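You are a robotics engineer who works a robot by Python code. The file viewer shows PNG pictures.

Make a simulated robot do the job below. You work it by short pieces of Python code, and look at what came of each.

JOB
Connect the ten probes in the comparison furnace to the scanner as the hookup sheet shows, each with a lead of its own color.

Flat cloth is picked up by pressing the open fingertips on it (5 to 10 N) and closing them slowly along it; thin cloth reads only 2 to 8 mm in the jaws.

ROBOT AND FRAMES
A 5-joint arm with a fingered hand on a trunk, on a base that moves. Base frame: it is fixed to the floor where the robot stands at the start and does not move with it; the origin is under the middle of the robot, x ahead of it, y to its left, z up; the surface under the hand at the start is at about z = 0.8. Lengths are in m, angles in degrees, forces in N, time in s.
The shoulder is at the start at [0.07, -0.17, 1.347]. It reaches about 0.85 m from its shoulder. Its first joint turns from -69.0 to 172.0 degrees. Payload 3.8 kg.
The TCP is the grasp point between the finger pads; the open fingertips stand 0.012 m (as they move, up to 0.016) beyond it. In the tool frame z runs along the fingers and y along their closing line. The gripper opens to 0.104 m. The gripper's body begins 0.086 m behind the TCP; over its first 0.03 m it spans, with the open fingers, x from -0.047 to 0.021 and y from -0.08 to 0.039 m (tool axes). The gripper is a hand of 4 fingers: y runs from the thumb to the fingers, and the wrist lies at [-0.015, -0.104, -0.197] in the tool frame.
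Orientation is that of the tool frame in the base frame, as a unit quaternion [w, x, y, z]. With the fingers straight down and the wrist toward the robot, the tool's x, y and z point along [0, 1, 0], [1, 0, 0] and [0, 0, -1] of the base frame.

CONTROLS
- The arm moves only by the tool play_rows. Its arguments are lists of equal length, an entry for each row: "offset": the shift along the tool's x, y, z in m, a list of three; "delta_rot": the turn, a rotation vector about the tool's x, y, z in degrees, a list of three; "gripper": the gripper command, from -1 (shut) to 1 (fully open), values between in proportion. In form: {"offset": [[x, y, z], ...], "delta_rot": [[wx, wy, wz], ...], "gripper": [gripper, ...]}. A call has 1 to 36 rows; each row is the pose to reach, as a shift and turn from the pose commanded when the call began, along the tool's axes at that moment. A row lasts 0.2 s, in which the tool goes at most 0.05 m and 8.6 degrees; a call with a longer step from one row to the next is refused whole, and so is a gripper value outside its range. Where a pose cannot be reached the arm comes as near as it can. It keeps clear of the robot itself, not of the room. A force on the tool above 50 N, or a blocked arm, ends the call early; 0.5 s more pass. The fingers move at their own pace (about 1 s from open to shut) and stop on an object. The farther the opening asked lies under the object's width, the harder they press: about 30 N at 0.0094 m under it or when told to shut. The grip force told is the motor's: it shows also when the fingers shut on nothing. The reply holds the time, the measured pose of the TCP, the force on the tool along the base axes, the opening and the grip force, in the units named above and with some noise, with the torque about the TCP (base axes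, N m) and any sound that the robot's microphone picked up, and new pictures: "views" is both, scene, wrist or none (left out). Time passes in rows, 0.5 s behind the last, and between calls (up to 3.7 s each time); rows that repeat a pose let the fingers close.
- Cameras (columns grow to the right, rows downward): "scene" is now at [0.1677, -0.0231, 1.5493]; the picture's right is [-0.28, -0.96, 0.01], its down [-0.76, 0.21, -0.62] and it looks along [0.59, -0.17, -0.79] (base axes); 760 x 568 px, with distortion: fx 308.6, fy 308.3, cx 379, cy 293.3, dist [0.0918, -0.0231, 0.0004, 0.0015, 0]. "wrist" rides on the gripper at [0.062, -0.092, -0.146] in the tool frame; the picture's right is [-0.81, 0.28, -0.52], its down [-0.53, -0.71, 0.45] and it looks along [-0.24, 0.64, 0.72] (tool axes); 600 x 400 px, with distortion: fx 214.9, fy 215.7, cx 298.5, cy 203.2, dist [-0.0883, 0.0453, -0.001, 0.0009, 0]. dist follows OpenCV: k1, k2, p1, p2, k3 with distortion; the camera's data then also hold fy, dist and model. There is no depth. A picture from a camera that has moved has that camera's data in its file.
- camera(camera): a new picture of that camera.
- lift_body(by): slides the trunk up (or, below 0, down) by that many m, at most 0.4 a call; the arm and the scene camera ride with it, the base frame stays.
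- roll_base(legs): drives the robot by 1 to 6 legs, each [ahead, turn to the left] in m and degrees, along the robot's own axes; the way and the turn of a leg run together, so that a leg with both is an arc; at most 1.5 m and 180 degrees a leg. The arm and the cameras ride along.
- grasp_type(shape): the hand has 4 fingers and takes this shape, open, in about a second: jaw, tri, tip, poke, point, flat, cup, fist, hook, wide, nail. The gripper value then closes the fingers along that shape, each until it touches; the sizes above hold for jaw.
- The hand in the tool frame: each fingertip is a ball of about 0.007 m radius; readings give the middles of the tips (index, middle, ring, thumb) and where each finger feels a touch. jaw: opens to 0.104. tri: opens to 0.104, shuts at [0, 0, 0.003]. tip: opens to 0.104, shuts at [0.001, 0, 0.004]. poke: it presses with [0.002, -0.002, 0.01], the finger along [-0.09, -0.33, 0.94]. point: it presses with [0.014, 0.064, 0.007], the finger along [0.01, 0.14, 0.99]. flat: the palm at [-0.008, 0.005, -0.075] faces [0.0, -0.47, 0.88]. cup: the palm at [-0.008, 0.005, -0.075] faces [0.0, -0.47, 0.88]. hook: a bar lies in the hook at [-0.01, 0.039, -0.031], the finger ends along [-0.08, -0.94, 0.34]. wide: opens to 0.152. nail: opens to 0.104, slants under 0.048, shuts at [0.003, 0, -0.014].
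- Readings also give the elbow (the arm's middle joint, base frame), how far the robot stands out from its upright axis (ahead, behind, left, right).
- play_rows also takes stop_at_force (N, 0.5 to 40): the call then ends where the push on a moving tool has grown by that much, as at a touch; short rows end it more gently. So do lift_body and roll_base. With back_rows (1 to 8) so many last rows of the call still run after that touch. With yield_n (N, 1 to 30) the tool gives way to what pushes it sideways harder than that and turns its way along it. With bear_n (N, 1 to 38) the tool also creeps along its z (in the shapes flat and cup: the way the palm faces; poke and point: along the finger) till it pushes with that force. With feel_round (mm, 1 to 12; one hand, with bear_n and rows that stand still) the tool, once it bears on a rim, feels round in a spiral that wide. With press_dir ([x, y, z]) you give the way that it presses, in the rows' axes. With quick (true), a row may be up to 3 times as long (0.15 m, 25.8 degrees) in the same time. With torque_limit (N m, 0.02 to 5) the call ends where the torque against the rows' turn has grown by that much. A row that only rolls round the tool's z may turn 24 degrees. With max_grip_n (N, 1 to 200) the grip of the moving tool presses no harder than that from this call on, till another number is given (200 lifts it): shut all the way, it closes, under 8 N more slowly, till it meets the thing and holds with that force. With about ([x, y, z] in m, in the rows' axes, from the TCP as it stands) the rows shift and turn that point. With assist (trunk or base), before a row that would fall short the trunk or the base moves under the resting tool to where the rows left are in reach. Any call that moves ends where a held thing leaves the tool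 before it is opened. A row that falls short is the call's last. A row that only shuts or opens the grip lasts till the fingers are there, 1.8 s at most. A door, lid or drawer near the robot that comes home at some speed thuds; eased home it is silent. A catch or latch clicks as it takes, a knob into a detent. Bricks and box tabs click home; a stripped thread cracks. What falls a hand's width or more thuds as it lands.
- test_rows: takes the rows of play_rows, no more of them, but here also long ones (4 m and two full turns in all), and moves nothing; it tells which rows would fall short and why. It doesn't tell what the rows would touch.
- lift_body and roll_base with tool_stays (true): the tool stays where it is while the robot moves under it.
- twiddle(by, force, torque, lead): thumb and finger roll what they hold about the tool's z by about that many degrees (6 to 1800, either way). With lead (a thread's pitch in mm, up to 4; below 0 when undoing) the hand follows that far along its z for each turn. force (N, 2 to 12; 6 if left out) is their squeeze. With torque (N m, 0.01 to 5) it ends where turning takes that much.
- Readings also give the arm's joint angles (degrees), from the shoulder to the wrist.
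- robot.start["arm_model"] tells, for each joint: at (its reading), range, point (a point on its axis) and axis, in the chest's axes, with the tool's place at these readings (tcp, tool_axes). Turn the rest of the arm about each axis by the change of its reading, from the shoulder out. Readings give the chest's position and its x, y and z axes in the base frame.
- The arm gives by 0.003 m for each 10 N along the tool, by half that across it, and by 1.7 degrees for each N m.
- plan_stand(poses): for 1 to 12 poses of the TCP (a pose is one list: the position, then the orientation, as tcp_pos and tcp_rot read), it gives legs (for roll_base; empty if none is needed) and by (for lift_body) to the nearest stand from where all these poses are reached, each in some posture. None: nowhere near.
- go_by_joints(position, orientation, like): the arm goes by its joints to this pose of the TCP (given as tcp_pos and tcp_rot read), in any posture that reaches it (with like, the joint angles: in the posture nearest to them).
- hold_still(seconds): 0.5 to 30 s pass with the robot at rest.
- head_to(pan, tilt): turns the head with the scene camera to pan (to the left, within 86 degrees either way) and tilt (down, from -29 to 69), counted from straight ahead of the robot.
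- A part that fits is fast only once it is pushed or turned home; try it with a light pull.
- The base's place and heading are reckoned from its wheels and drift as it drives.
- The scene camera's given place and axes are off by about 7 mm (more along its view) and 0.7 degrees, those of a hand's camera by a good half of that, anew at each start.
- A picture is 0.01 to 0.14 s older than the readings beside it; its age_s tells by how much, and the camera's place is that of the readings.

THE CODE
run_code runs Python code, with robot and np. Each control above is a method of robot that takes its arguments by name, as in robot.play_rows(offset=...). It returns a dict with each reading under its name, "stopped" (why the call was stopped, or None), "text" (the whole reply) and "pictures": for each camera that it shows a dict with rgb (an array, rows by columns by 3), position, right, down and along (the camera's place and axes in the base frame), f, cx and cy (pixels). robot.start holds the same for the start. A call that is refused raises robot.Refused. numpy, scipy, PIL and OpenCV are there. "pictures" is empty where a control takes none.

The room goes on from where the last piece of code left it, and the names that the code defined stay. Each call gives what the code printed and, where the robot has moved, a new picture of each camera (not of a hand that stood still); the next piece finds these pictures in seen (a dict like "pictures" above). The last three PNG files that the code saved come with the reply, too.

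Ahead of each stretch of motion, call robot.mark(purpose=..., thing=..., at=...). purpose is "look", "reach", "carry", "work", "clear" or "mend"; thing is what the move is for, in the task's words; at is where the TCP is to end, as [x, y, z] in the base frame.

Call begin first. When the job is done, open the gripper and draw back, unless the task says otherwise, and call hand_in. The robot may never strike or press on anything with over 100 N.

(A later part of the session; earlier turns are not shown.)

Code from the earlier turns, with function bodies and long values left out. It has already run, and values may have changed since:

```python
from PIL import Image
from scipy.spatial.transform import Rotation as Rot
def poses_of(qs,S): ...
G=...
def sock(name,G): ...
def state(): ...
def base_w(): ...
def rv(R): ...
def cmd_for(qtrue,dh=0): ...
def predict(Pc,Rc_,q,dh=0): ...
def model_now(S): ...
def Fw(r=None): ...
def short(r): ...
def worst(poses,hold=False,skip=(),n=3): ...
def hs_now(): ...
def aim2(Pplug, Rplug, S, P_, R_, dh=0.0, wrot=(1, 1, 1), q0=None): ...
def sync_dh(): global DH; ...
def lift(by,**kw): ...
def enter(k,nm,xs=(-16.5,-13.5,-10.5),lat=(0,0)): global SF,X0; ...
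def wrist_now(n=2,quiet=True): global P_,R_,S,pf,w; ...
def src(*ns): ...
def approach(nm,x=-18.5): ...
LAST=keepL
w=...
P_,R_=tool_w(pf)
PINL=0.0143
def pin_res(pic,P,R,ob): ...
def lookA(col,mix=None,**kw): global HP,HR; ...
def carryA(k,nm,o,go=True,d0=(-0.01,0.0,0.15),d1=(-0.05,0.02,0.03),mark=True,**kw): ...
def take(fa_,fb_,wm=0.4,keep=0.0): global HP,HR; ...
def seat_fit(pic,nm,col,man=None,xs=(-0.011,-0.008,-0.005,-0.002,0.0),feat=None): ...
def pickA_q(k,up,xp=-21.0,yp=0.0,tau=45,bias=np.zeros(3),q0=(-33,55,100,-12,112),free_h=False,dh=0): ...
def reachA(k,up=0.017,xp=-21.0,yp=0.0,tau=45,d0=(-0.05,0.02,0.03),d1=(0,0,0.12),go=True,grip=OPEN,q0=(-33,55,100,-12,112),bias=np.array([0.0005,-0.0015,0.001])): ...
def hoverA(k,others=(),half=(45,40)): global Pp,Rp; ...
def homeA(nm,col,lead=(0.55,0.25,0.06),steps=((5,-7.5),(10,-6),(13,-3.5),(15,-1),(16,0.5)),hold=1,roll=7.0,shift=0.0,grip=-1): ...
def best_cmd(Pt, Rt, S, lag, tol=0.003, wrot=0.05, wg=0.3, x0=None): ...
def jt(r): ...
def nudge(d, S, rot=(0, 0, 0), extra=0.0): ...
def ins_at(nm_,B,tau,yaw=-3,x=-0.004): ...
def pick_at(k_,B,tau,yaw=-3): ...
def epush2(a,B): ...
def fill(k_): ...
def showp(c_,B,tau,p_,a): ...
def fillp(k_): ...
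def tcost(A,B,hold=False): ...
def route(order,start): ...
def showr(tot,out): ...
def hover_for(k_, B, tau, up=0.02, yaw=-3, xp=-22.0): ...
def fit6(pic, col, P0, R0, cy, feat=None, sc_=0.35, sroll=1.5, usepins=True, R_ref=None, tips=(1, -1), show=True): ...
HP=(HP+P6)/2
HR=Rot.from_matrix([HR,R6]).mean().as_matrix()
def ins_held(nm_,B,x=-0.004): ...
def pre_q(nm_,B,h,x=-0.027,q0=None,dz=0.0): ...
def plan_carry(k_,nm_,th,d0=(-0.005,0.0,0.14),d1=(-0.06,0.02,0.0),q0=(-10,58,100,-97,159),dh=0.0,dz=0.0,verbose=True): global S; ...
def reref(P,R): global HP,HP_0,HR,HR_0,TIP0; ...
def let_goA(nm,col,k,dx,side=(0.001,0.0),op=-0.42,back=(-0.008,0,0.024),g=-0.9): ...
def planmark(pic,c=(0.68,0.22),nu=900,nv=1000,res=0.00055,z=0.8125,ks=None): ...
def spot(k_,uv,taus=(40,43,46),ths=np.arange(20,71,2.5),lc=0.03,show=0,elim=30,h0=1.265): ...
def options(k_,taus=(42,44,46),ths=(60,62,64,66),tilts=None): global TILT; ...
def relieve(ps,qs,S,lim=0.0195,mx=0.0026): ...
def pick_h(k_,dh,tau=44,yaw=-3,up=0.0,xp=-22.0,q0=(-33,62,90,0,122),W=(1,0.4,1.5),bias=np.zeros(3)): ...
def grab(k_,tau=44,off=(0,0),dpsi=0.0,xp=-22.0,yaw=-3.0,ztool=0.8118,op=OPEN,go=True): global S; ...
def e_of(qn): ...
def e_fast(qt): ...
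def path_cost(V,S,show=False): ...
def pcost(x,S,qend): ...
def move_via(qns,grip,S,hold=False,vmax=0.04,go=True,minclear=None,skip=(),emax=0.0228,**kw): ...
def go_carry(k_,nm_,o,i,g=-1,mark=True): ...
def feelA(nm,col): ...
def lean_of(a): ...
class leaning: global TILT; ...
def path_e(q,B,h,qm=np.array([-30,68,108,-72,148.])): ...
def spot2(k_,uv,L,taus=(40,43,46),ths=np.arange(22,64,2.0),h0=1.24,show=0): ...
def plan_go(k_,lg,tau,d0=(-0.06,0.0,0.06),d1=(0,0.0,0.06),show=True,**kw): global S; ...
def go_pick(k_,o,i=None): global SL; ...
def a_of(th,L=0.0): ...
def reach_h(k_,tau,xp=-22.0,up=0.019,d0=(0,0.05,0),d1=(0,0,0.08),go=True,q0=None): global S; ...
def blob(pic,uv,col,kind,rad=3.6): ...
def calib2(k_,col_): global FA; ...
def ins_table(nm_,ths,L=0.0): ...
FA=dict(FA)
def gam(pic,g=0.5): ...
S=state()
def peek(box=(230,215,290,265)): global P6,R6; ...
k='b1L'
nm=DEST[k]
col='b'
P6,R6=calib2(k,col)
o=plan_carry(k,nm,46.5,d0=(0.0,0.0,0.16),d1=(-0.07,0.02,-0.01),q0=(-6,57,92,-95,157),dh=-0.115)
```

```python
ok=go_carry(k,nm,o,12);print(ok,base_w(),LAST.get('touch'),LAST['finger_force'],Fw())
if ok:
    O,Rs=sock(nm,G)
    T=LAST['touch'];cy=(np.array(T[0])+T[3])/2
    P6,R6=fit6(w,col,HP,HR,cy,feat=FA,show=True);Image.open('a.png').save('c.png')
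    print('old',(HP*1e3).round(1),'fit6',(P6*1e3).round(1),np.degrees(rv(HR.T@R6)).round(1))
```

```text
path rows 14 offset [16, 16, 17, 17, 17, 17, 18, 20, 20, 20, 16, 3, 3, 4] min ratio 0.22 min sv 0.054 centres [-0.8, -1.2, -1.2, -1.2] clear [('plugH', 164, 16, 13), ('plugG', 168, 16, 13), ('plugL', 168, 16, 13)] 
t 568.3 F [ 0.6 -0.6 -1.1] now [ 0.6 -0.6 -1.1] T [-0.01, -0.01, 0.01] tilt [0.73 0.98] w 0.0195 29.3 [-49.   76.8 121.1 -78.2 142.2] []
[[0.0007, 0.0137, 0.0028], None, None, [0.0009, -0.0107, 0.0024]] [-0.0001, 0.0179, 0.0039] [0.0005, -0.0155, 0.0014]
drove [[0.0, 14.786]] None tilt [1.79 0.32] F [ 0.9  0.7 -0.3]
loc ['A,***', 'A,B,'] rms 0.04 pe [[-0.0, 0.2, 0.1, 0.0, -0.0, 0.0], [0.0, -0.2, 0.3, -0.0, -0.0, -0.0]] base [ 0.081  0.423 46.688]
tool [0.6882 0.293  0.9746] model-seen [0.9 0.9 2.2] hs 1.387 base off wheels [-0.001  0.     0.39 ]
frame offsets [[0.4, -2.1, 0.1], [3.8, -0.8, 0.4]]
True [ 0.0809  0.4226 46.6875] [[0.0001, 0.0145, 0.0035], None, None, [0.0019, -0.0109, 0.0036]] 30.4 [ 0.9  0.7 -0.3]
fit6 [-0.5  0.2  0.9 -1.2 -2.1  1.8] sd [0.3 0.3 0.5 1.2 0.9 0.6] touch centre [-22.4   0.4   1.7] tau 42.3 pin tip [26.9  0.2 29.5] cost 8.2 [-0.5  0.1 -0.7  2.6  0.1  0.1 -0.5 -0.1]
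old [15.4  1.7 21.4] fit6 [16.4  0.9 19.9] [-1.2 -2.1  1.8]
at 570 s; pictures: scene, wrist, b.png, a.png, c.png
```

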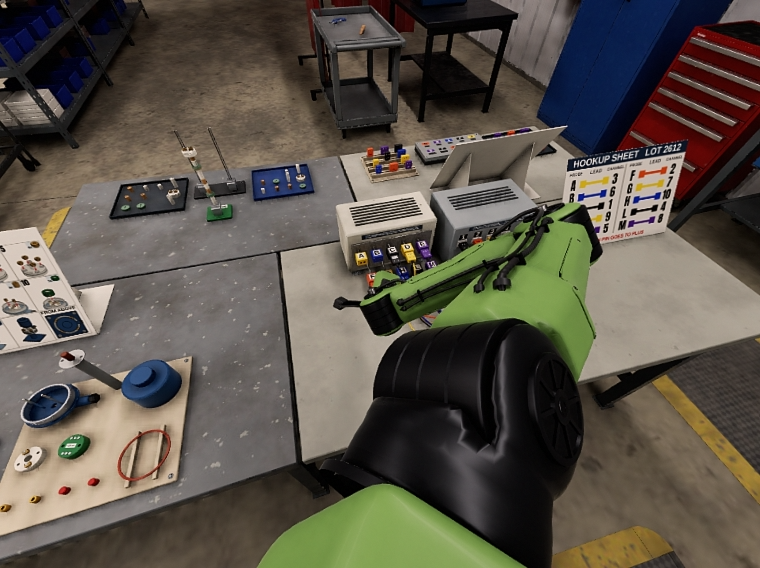

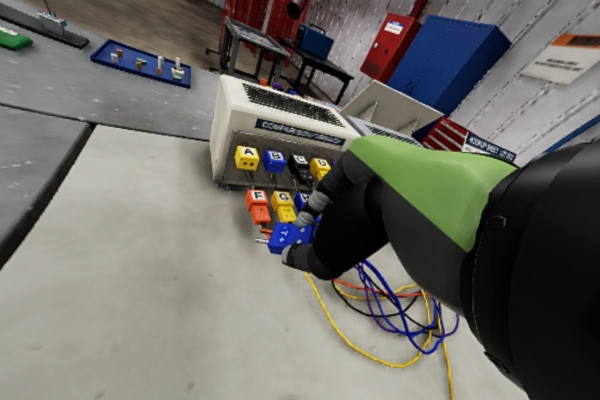

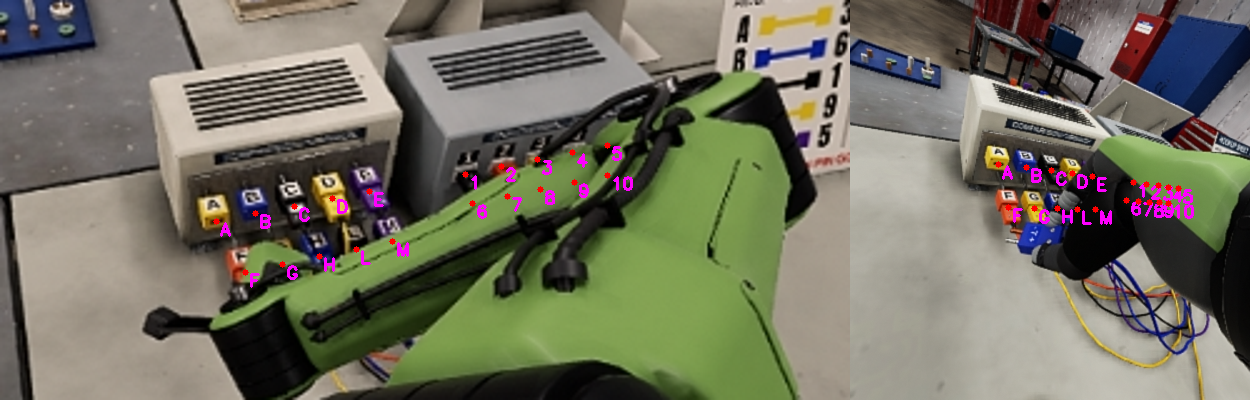

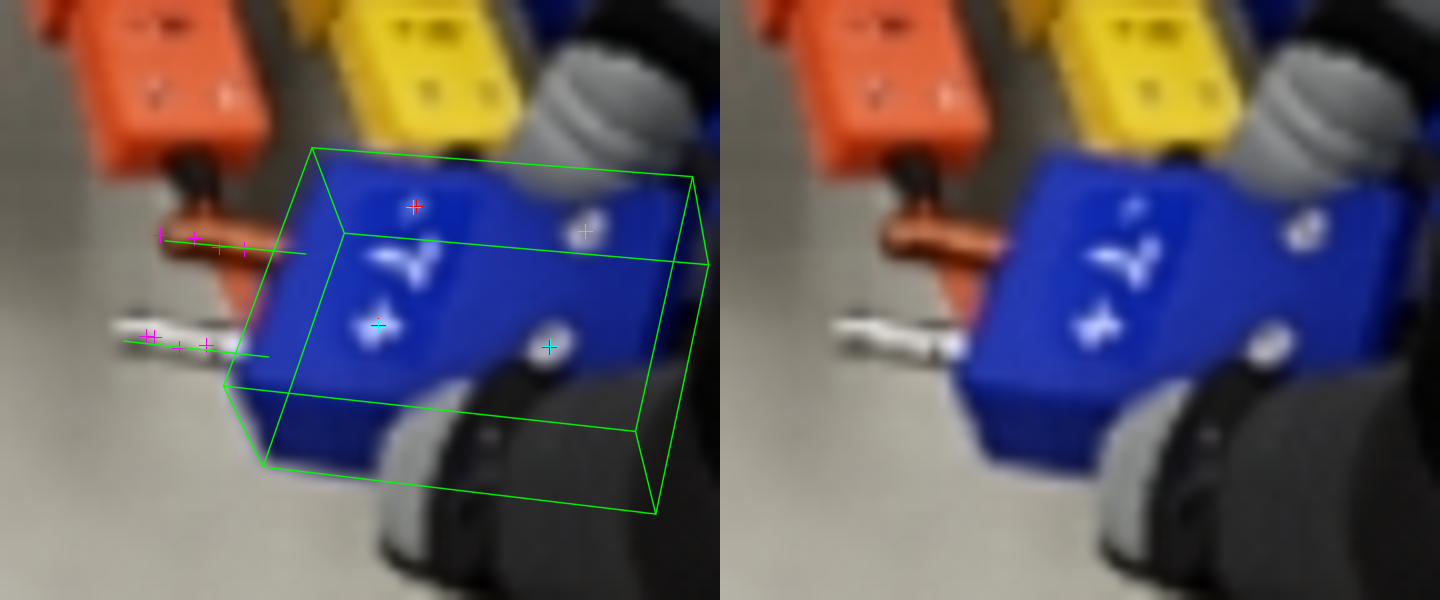

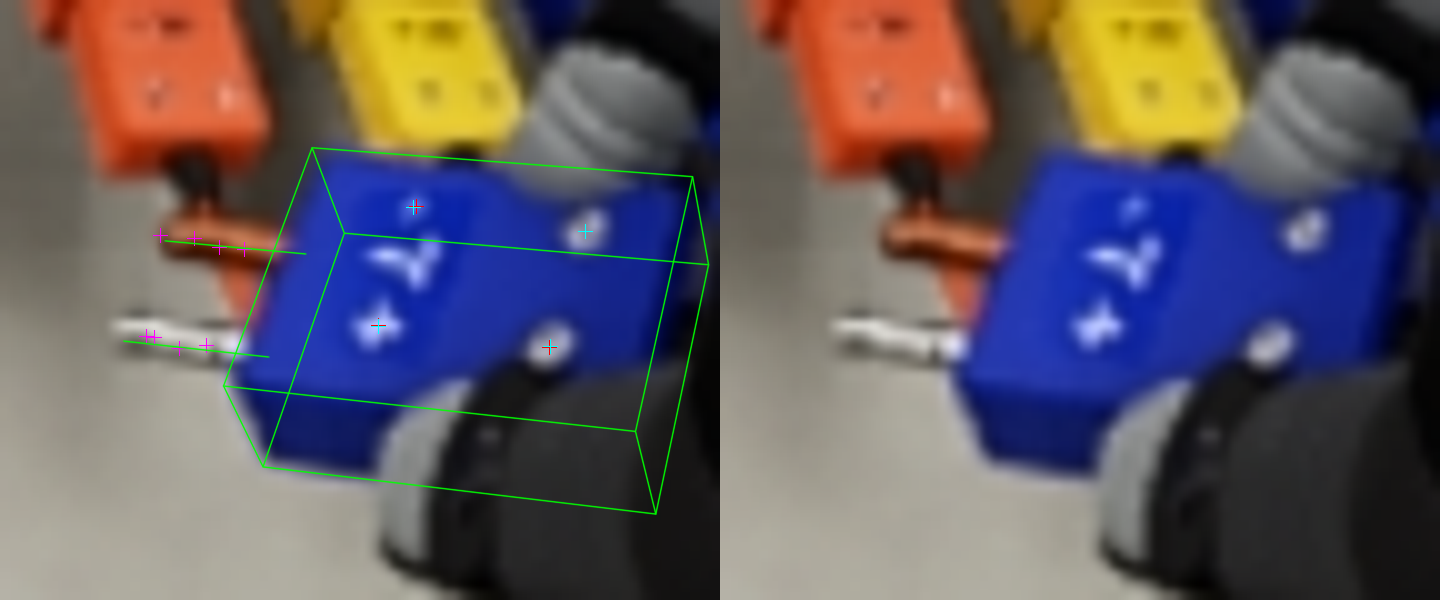

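```python
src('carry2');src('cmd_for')
reref(0.3*HP+0.7*P6,Rot.from_matrix([HR,R6]).mean([0.3,0.7]).as_matrix())
q0=(-2,56,88,-93,153)
q2,dh,er=aim2(O+Rs[:,0]*-0.006,Rs,S,P_,R_,None,q0=q0);print(q2.round(),round(dh,4),er.round(1),cmd_for(q2,dh)[1])
q2,dh,er=aim2(O+np.array([-0.031,0.003,0.0]),Rs,S,P_,R_,dh,q0=q0);print(q2.round(),round(dh,4),er.round(1),cmd_for(q2,dh)[1])
oo=dict(qn=cmd_for(q2,dh)[0],dh=round(dh,3),lg=None)
r=carryA(k,nm,oo,False,d0=(0.06,-0.04,0.03),d1=(-0.07,0.015,-0.02),mark=False)
```

```text
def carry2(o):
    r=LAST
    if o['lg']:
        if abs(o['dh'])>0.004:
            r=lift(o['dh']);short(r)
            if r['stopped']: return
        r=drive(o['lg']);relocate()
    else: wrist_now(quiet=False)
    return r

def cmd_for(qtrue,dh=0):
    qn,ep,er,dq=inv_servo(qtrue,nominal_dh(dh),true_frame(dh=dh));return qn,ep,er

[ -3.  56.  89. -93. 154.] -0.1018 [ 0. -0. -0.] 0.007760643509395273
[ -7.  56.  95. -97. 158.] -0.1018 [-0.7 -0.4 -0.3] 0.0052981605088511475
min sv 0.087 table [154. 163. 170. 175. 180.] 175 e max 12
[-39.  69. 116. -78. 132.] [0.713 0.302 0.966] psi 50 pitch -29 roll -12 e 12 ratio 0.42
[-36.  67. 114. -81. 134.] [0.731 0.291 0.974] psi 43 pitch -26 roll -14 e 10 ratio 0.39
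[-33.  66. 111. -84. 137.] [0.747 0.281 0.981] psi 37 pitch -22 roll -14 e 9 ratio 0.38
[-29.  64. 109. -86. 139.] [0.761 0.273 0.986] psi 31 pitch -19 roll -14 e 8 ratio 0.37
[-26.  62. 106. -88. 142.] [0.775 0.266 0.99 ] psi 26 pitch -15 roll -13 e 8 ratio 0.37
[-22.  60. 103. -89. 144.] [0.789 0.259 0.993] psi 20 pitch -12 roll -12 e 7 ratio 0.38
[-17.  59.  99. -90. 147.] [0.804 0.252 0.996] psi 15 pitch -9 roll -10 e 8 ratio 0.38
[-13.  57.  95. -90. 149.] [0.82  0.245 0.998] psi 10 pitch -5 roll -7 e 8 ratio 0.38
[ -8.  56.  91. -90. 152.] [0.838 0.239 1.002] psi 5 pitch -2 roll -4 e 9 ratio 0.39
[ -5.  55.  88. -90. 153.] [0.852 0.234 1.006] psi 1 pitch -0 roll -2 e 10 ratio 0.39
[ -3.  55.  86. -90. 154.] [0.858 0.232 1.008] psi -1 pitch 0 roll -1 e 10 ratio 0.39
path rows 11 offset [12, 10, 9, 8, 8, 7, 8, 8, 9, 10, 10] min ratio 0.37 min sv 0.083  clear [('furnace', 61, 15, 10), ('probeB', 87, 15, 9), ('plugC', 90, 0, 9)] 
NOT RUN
at 570 s; pictures: scene, wrist
```

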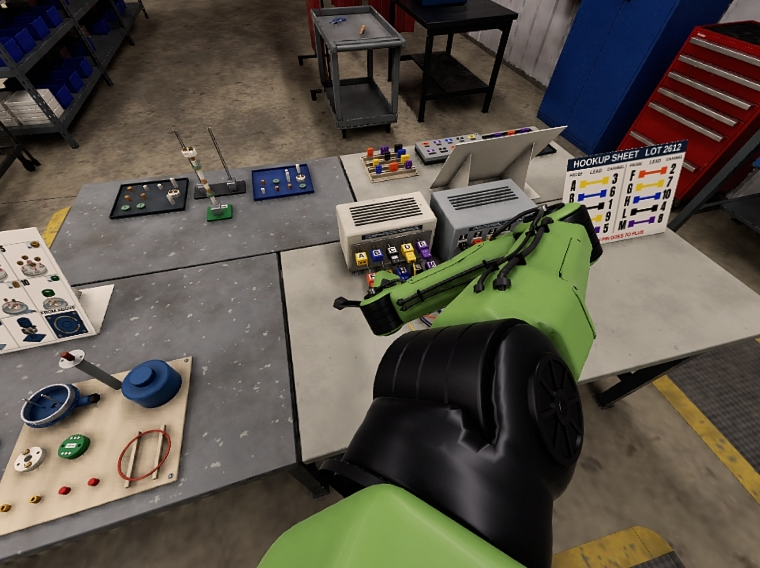

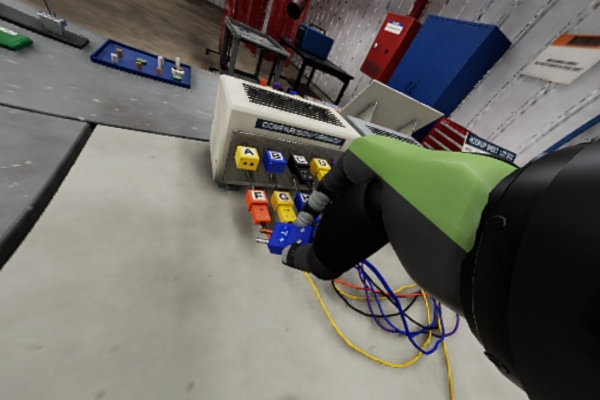

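```python
DH=round(dh,3)
q2,_,er=aim2(O+np.array([-0.034,0.006,0.0]),Rs,S,P_,R_,DH,q0=q0)
oo=dict(qn=cmd_for(q2,DH)[0],dh=0,lg=None)
r=carryA(k,nm,oo,True,d0=(0.06,-0.04,0.03),d1=(-0.07,0.015,-0.01),mark=False)
T=LAST['touch'];cy=(np.array(T[0])+T[3])/2
P6,R6=fit6(w,col,HP,HR,cy,feat=FA,show=True)
print('face',((P_+R_@P6-O)*1e3).round(1),np.degrees(rv(R_@R6@Rs.T)).round(1))
print(worst([(P_+[0,0,DH*t],R_) for t in np.linspace(0,1,11)],True,n=5))
```

```text
min sv 0.114 table [223. 239. 248. 253. 237.] 204 e max 140
path rows 11 offset [129, 131, 135, 140, 125, 112, 103, 94, 86, 81, 79] min ratio 0.29 min sv 0.112  clear [('furnace', 63, 16, 10), ('probeB', 91, 15, 10), ('probeA', 94, 15, 10)] no band
NOT RUN
fit6 [-0.1  0.   0.3 -0.7 -0.6  0.5] sd [0.2 0.4 0.5 1.1 0.9 0.6] touch centre [-22.3   0.4   1.7] tau 42.3 pin tip [26.9  0.2 29.5] cost 7.8 [-0.5  0.1 -0.7  2.5  0.1  0.1 -0.5 -0.1]
face [-185.3   74.8   53.7] [-25.2  21.7  55.6]
[('table', 45, 15, 10), ('plugF', 88, 0, 10), ('plugG', 101, 1, 10), ('probeF', 129, 1, 10), ('plugH', 132, 1, 10)]
at 570 s; pictures: scene, wrist, a.png
```

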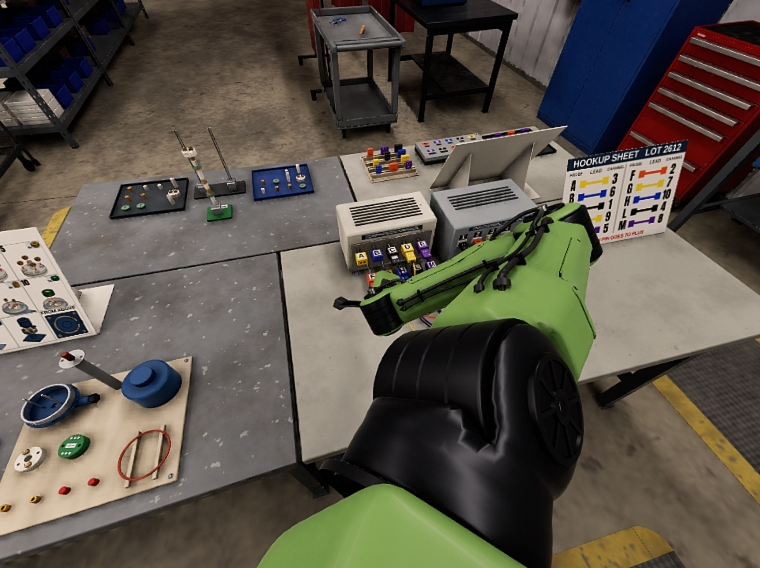

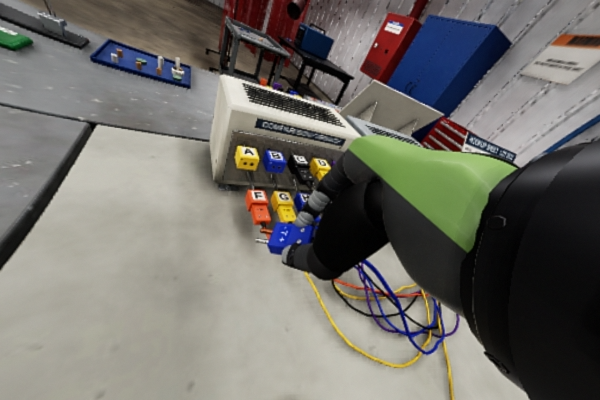

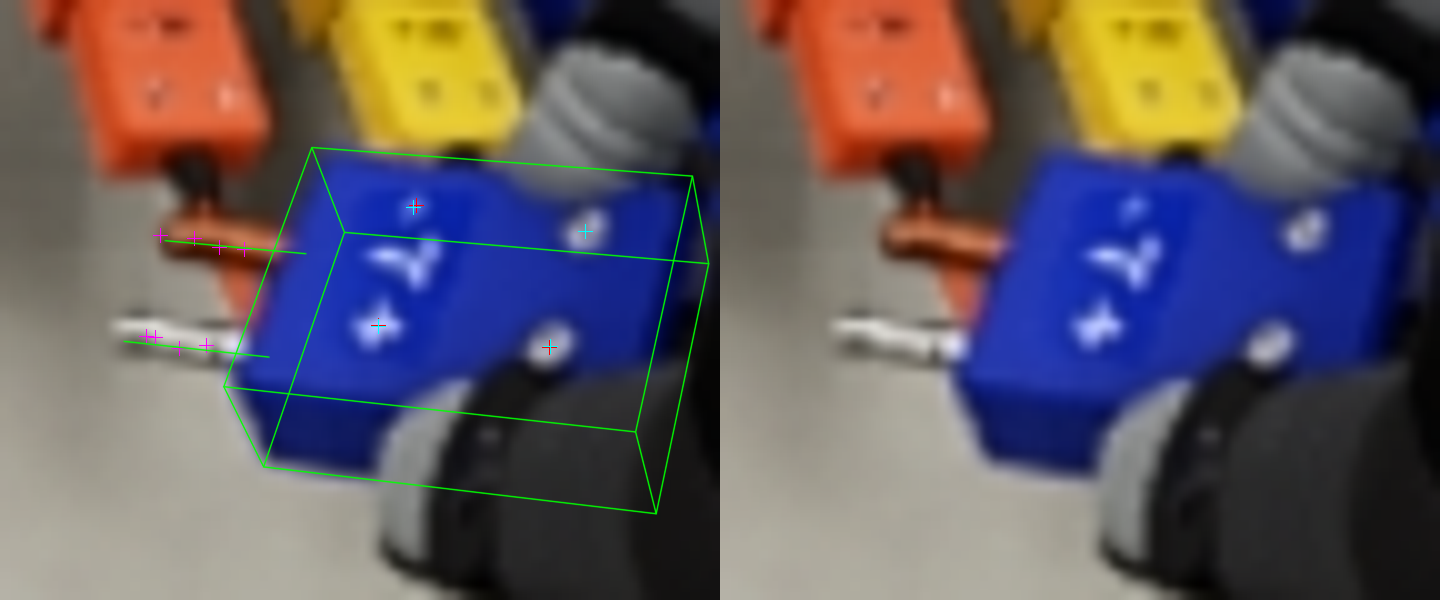

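```python
dhB=DH
sync_dh();print(DH,hs_now())
S=state();print(((model_now(S)[0]-P_)*1e3).round(1))
q2,_,er=aim2(O+np.array([-0.034,0.006,0.0]),Rs,S,P_,R_,dhB,q0=q0);print(q2.round(),er.round(1))
oo=dict(qn=cmd_for(q2,dhB)[0],dh=0,lg=None)
r=carryA(k,nm,oo,False,d0=(0.06,-0.04,0.03),d1=(-0.07,0.015,-0.01),mark=False)
```

```text
0.03799999999999992 1.3845999999999998
[0.9 0.9 2.2]
[ -7.  56.  95. -97. 158.] [-0.5 -0.3 -0.2]
min sv 0.087 table [155. 164. 171. 178. 184.] 178 e max 13
[-40.  69. 116. -78. 132.] [0.713 0.302 0.966] psi 50 pitch -29 roll -12 e 13 ratio 0.41
[-36.  68. 114. -82. 135.] [0.731 0.29  0.975] psi 43 pitch -26 roll -14 e 12 ratio 0.39
[-33.  66. 112. -84. 137.] [0.746 0.281 0.982] psi 37 pitch -22 roll -15 e 11 ratio 0.37
[-30.  64. 109. -87. 139.] [0.76  0.273 0.989] psi 31 pitch -19 roll -15 e 10 ratio 0.37
[-26.  63. 107. -89. 142.] [0.773 0.266 0.994] psi 26 pitch -15 roll -14 e 9 ratio 0.37
[-22.  61. 104. -90. 144.] [0.787 0.261 0.998] psi 21 pitch -12 roll -12 e 8 ratio 0.37
[-18.  59. 101. -91. 147.] [0.802 0.255 1.   ] psi 15 pitch -8 roll -10 e 8 ratio 0.37
[-13.  57.  97. -92. 149.] [0.818 0.248 1.003] psi 10 pitch -5 roll -7 e 8 ratio 0.38
[ -8.  56.  92. -91. 152.] [0.835 0.242 1.005] psi 5 pitch -2 roll -4 e 9 ratio 0.38
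[ -5.  55.  88. -91. 153.] [0.849 0.237 1.007] psi 1 pitch -0 roll -2 e 10 ratio 0.39
[ -3.  55.  87. -91. 154.] [0.855 0.235 1.008] psi -1 pitch 0 roll -1 e 10 ratio 0.39
path rows 11 offset [13, 12, 11, 10, 9, 8, 8, 8, 9, 10, 10] min ratio 0.37 min sv 0.082  clear [('furnace', 63, 15, 10), ('probeB', 88, 15, 10), ('plugC', 91, 0, 10)] 
NOT RUN
at 570 s; pictures: scene, wrist
```

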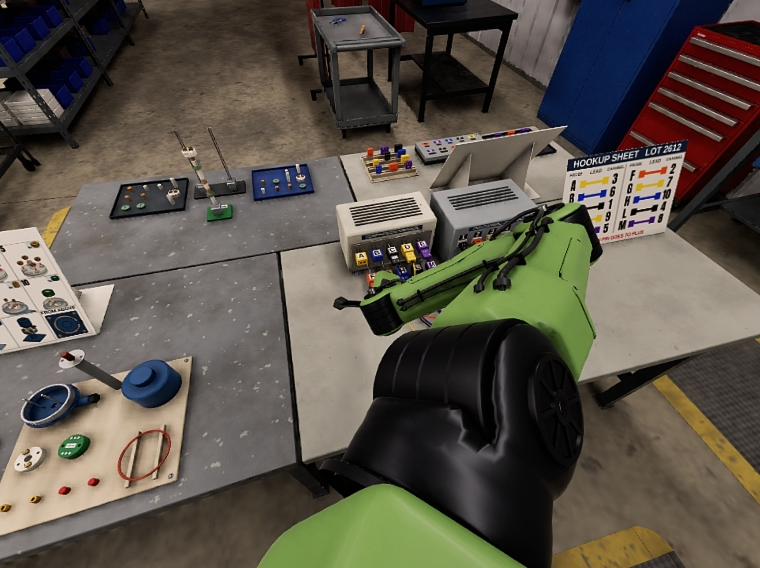

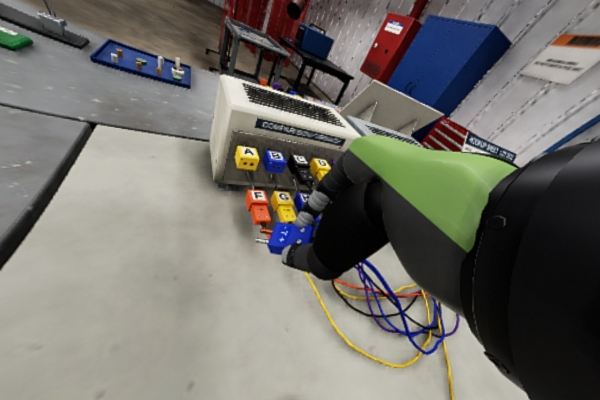

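```python
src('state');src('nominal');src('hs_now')
print(LAST['trunk travel left (down, up)'],LAST['chest position'])
for d_ in (0.036,0.038,0.040,0.042):
    DH=d_;S_=state();P0,R0=poses_of([S_['q']],S_)[0];print(d_,S_['q'].round(1),((S_['P']-P0)*1e3).round(1),np.degrees(rv(S_['R']@R0.T)).round(2),(predict(S_['P'],S_['R'],S_['q'])[0]-np.array(LAST['tcp_pos'])).round(4))
sync_dh()
```

```text
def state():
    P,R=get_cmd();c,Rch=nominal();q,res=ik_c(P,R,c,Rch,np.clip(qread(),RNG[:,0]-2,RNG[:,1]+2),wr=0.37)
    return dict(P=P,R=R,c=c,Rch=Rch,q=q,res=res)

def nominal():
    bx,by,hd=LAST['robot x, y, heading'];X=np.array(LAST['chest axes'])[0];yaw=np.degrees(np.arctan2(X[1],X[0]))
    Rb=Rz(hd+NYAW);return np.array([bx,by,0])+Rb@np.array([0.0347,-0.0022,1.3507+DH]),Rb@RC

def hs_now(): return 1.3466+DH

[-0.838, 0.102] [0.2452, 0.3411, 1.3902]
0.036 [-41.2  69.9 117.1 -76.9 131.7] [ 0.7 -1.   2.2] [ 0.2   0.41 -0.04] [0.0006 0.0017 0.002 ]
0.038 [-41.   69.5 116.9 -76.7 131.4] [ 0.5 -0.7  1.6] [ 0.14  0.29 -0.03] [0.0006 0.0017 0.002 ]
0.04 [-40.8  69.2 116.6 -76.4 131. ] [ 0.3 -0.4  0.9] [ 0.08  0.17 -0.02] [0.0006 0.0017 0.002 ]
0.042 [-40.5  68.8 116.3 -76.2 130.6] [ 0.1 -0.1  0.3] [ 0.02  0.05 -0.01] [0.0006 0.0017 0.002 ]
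at 570 s; pictures: scene, wrist
```

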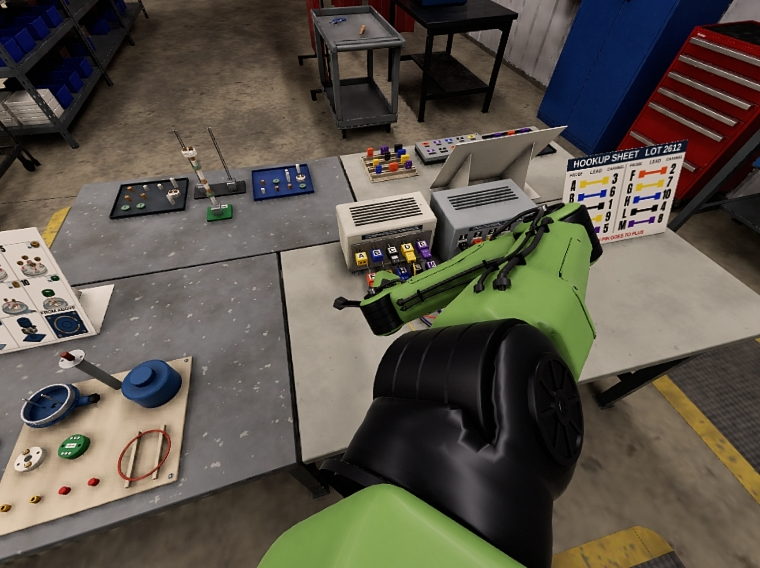

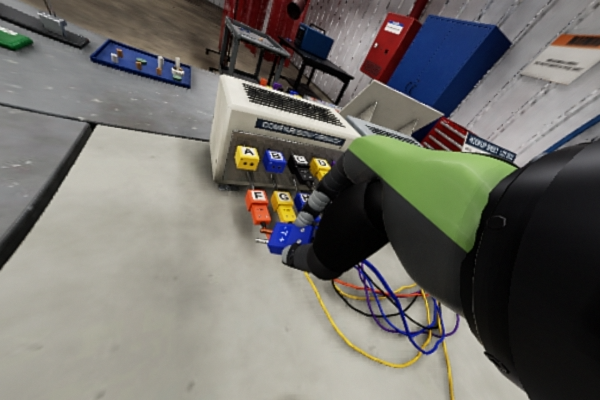

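```python
DH=0.040;S=state()
q2,_,er=aim2(O+np.array([-0.034,0.006,0.0]),Rs,S,P_,R_,dhB,q0=q0);print(q2.round(),er.round(1))
oo=dict(qn=cmd_for(q2,dhB)[0],dh=0,lg=None)
r=carryA(k,nm,oo,True,d0=(0.06,-0.04,0.03),d1=(-0.07,0.015,-0.01),mark=False)
T=LAST['touch'];cy=(np.array(T[0])+T[3])/2
P6,R6=fit6(w,col,HP,HR,cy,feat=FA,show=True)
print('face',((P_+R_@P6-O)*1e3).round(1),np.degrees(rv(R_@R6@Rs.T)).round(1))
print(worst([(P_+[0,0,dhB*t],R_) for t in np.linspace(0,1,11)],True,n=5))
```

```text
[ -7.  56.  95. -97. 158.] [-0.5 -0.3 -0.2]
min sv 0.087 table [154. 163. 171. 178. 184.] 178 e max 12
path rows 11 offset [12, 10, 9, 9, 8, 7, 8, 8, 9, 10, 10] min ratio 0.37 min sv 0.083  clear [('furnace', 63, 15, 10), ('probeB', 88, 15, 10), ('plugC', 91, 0, 10)] 
t 573.6 F [0.6 0.4 0.1] now [0.6 0.4 0.1] T [0.04, 0.04, -0.02] tilt [1.78 0.31] w 0.0189 29.8 [ -6.9  56.   96.5 -98.2 157. ] []
loc ['A,'] rms 0.04 pe [[0.5, 0.6, 0.1, 0.0, -0.0, 0.0]] base [ 0.082  0.423 46.663]
fit6 [ 0.3 -0.1 -0.2 -0.1 -1.5  0.3] sd [0.2 0.4 0.6 1.1 0.9 0.6] touch centre [-24.6   0.4   2.2] tau 41.4 pin tip [27.4  0.4 29.7] cost 3.9 [ 0.  -0.1 -0.7 -0.4 -0.2  0.2 -0.2  0.4]
face [-33.1  13.8 105.9] [-0.2 -1.7  0.5]
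[('probeB', 18, 16, 10), ('plugC', 23, 0, 10), ('probeA', 24, 15, 10), ('probeC', 44, 16, 10), ('probeF', 46, 17, 10)]
at 574 s; pictures: scene, wrist, a.png
```

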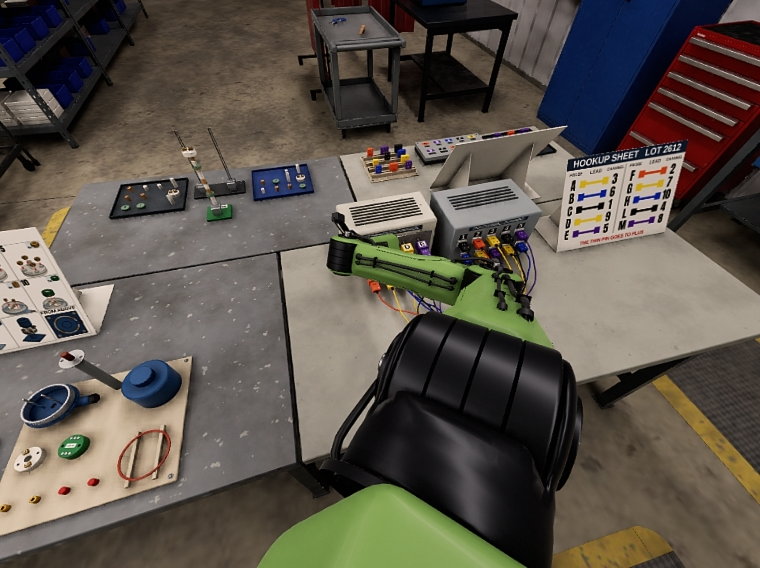

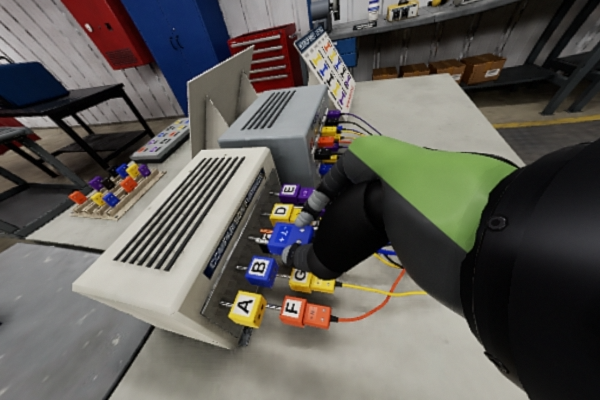

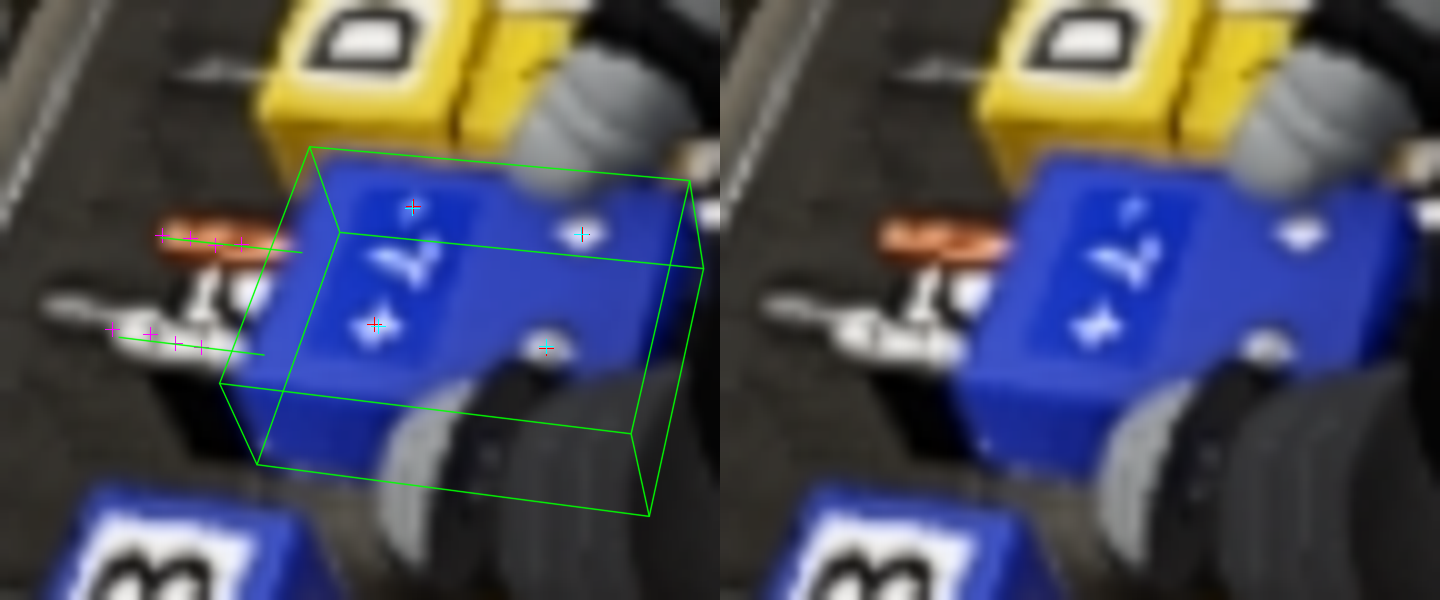

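```python
reref(0.3*HP+0.7*P6,Rot.from_matrix([HR,R6]).mean([0.3,0.7]).as_matrix())
q2,dh,er=aim2(O+Rs[:,0]*-0.006,Rs,S,P_,R_,None,q0=q0);print(q2.round(),round(dh,4),er.round(1),cmd_for(q2,dh)[1])
dhB=float(np.clip(round(dh,3),-0.106,-0.098))
r=lift(dhB);short(r);print(DH,r['trunk travel left (down, up)'],r['chest position'])
wrist_now(3,False)
T=LAST['touch'];cy=(np.array(T[0])+T[3])/2
P6,R6=fit6(w,col,HP,HR,cy,feat=FA,show=False)
fa_,fb_=lookA(col)
print('fit6 pin tips',((P_+R_@(P6+R6[:,0]*PINL)-O)*1e3).round(1),np.degrees(rv(R_@R6@Rs.T)).round(1))
```

```text
[ -3.  55.  86. -92. 154.] -0.0961 [ 0. -0.  0.] 0.008119940759613451
t 575.3 F [0.5 1.  0.3] now [0.5 1.  0.3] T [-0.03, 0.01, -0.03] tilt [1.76 0.3 ] w 0.0189 29.4 [ -6.7  55.9  96.3 -97.6 156.8] []
-0.06000000000000005 [-0.74, 0.2] [0.2406, 0.3434, 1.2922]
loc ['A,B,'] rms 0.03 pe [[-0.2, 1.1, -0.3, 0.0, 0.0, 0.0]] base [ 0.081  0.424 46.672]
fit6 [ 0.2 -0.3 -0.4  0.1 -0.3  0.2] sd [0.2 0.4 0.6 1.1 0.9 0.6] touch centre [-24.6   0.4   2.9] tau 41.5 pin tip [27.2  0.5 30.1] cost 3.2 [-0.3 -0.1 -0.2 -0.4  0.5 -0.2 -0.2  0.4]
heldA: change [-0.  0.  0. -0.  0.  0.] tau 41.8 pin tip [27.1  0.4 29.8] res {'s+': [0.1, 0.1], 's-': [0.2, -0.0], '+': [-0.2, -0.2], '-': [0.2, -0.2]} 
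heldA +pins: change [-0.  0.  0. -0.  0.  0.] tau 41.8 pin tip [27.1  0.4 29.8] res {'s+': [0.1, 0.1], 's-': [0.2, -0.0], '+': [-0.2, -0.2], '-': [0.2, -0.2]} [-0.3 -0.1 -0.2 -0.5  0.5 -0.1 -0.1  0.3]
  old pin tips [-19.   18.7   9.8] deg [ 0.1 -1.5  1. ]
  marks pin tips [-19.   18.7   9.8] deg [ 0.1 -1.5  1. ]
  pins pin tips [-19.   18.7   9.8] deg [ 0.1 -1.5  1. ]
F [0.5 1.  0.3] [[0.0, 0.0146, 0.0024], None, None, [0.0, -0.0102, 0.0019]] 29.4
fit6 pin tips [-18.7  18.6   9.6] [ 0.3 -1.8  1.2]
at 575 s; pictures: scene, wrist, a.png
```

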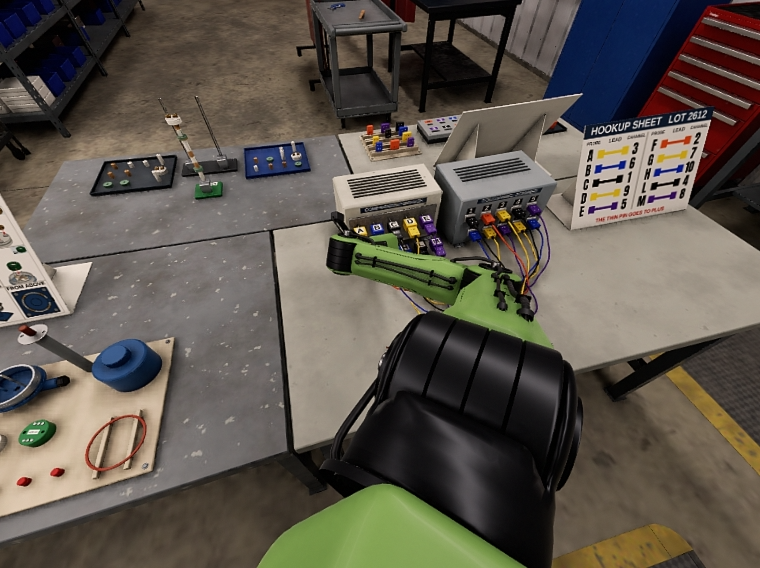

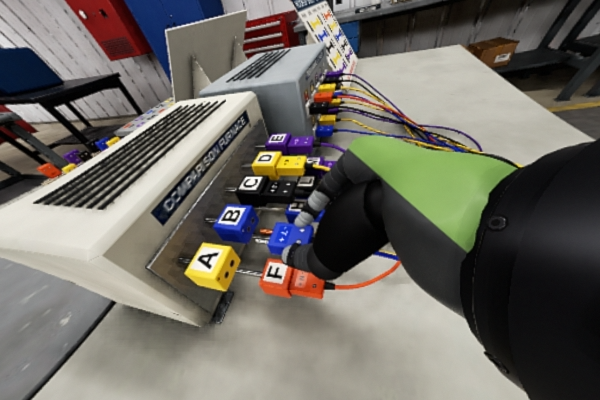

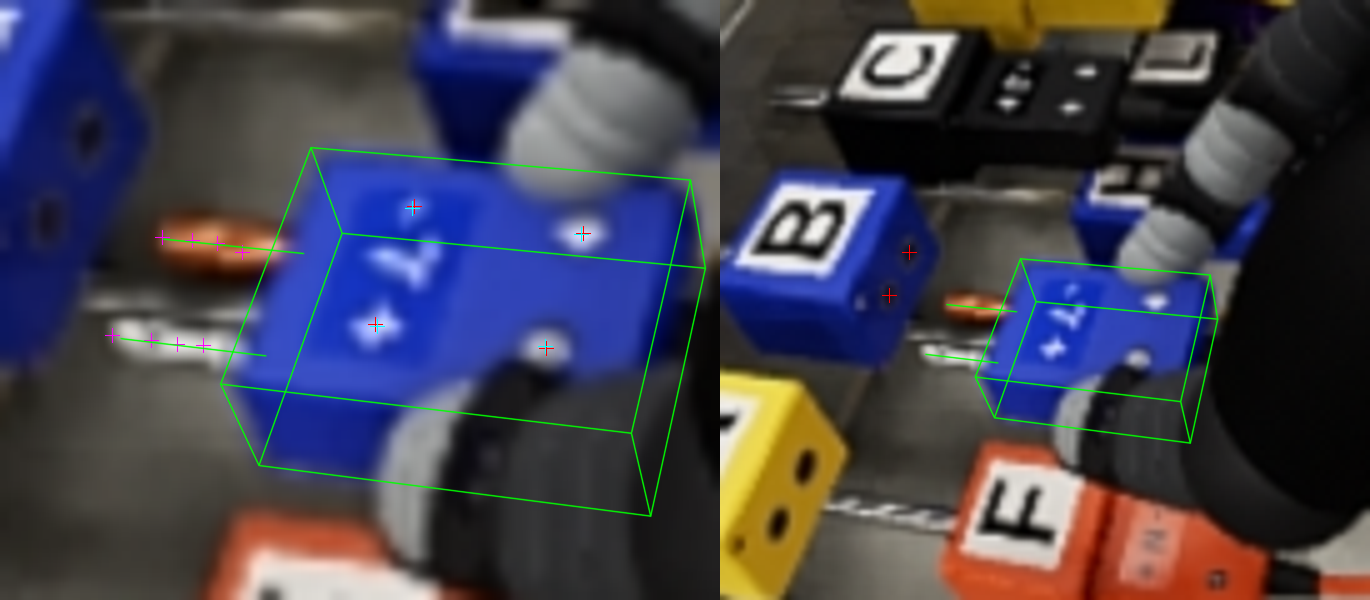

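```python
reref((P6+HP)/2,Rot.from_matrix([R6,HR]).mean().as_matrix())
r=approach(nm,x=-19.5)
def look6():
    global P6,R6,fa_,fb_
    wrist_now(4,False)
    T=LAST['touch'];cy=(np.array(T[0])+T[3])/2
    P6,R6=fit6(w,col,HP,HR,cy,feat=FA,show=False)
    fa_,fb_=lookA(col)
    print('fit6 pin tips',((P_+R_@(P6+R6[:,0]*PINL)-O)*1e3).round(1),np.degrees(rv(R_@R6@Rs.T)).round(1),'model-seen',((model_now(S)[0]-P_)*1e3).round(1))
look6()
```

```text
turn left [-0.8 -0.5 -0.3] [-0.7 -0.4 -0.3] e 4 
t 576.8 F [-1.   0.2 -0.4] now [-1.   0.2 -0.4] T [-0.01, 0.02, 0.02] tilt [1.78 0.31] w 0.0189 29.9 [ -4.9  55.7  90.6 -94.8 155.2] []
loc ['A,B,'] rms 0.03 pe [[-0.1, 0.5, 0.2, 0.0, 0.0, -0.0]] base [ 0.081  0.424 46.665]
fit6 [-0.2  0.4  0.5  0.1  0.1 -0.1] sd [0.2 0.4 0.6 1.1 0.9 0.6] touch centre [-23.9   0.4   1. ] tau 41.8 pin tip [27.3  0.2 29.5] cost 3.3 [-0.2 -0.2 -0.3 -0.4  0.1 -0.1 -0.1  0.5]
heldA: change [ 0. -0. -0.  0.  0.  0.] tau 41.7 pin tip [27.2  0.5 30. ] res {'s+': [0.0, 0.2], 's-': [0.1, 0.0], '+': [-0.3, -0.2], '-': [0.2, -0.2]} 
heldA +pins: change [ 0. -0. -0.  0.  0.  0.] tau 41.7 pin tip [27.2  0.5 30. ] res {'s+': [0.0, 0.2], 's-': [0.1, 0.0], '+': [-0.3, -0.2], '-': [0.2, -0.2]} [-0.2 -0.1 -0.3 -0.5  0.2 -0.  -0.1  0.4]
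  old pin tips [-5.3 -0.8  0.1] deg [-0.8 -0.8 -0.4]
  marks pin tips [-5.3 -0.8  0.1] deg [-0.8 -0.8 -0.4]
  pins pin tips [-5.3 -0.8  0.1] deg [-0.8 -0.8 -0.4]
F [-1.   0.2 -0.4] [[-0.0003, 0.0146, 0.0034], None, None, [-0.0007, -0.0113, 0.0032]] 29.9
fit6 pin tips [-5.5 -0.5  0.6] [-0.7 -0.7 -0.5] model-seen [ 1.2 -5.2 -1.4]
at 577 s; pictures: scene, wrist, a.png
```

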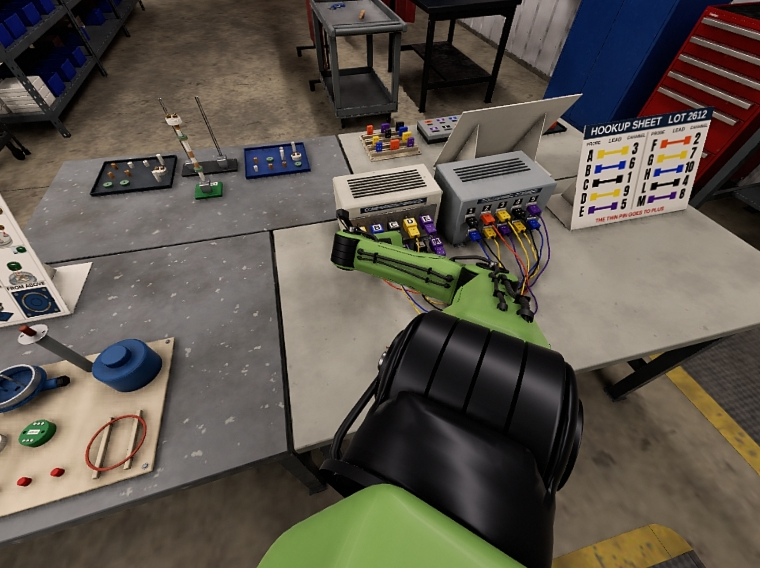

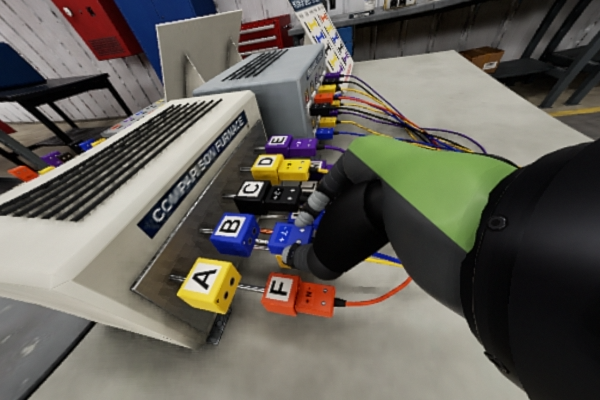

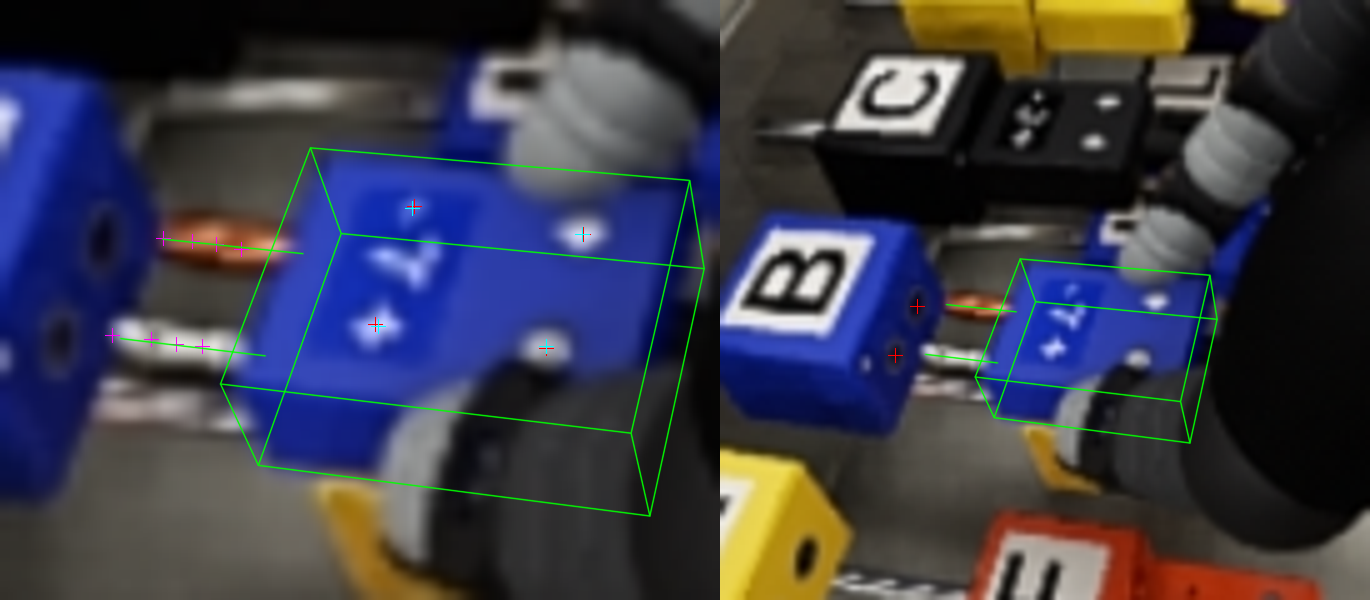

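```python
reref((P6+HP)/2,Rot.from_matrix([R6,HR]).mean().as_matrix())
ok=enter(k,nm,xs=(-17,-13.6,-10.3),lat=(0.35,0.0))
print(ok)
wrist_now(5,False);peek()
```

```text
turn left [-0.7 -0.4 -0.3] [-0.4 -0.2 -0.2] e 6 
t 577.9 F [-1.1  0.8  1.5] now [-1.1  0.8  1.5] T [0.0, -0.02, 0.04] tilt [1.76 0.3 ] w 0.0189 29.9 [ -2.9  55.3  88.3 -93.5 153.3] []
face [-10.3  -0.4  -0.9] F [-1.1  0.8  1.5]
True
loc ['A,'] rms 0.03 pe [[0.3, -0.0, 0.2, -0.0, -0.0, 0.0]] base [ 0.081  0.425 46.674]
fit6 [-0.7  0.6  0.9 -0.2 -1.   1. ] sd [0.2 0.3 0.5 1.1 1.6 1. ] touch centre [-23.6   0.3   1.5] tau 40.7 pin tip [27.7 -1.  28.1] cost 1.0 []
fit6 pin tips [3.3 0.9 0.8] [-0.5 -1.2  0.7] face [-11.    0.7   0.5] old face [-10.3  -0.4  -0.8] F [-1.1  0.8  1.5]
at 578 s; pictures: scene, wrist, a.png
```

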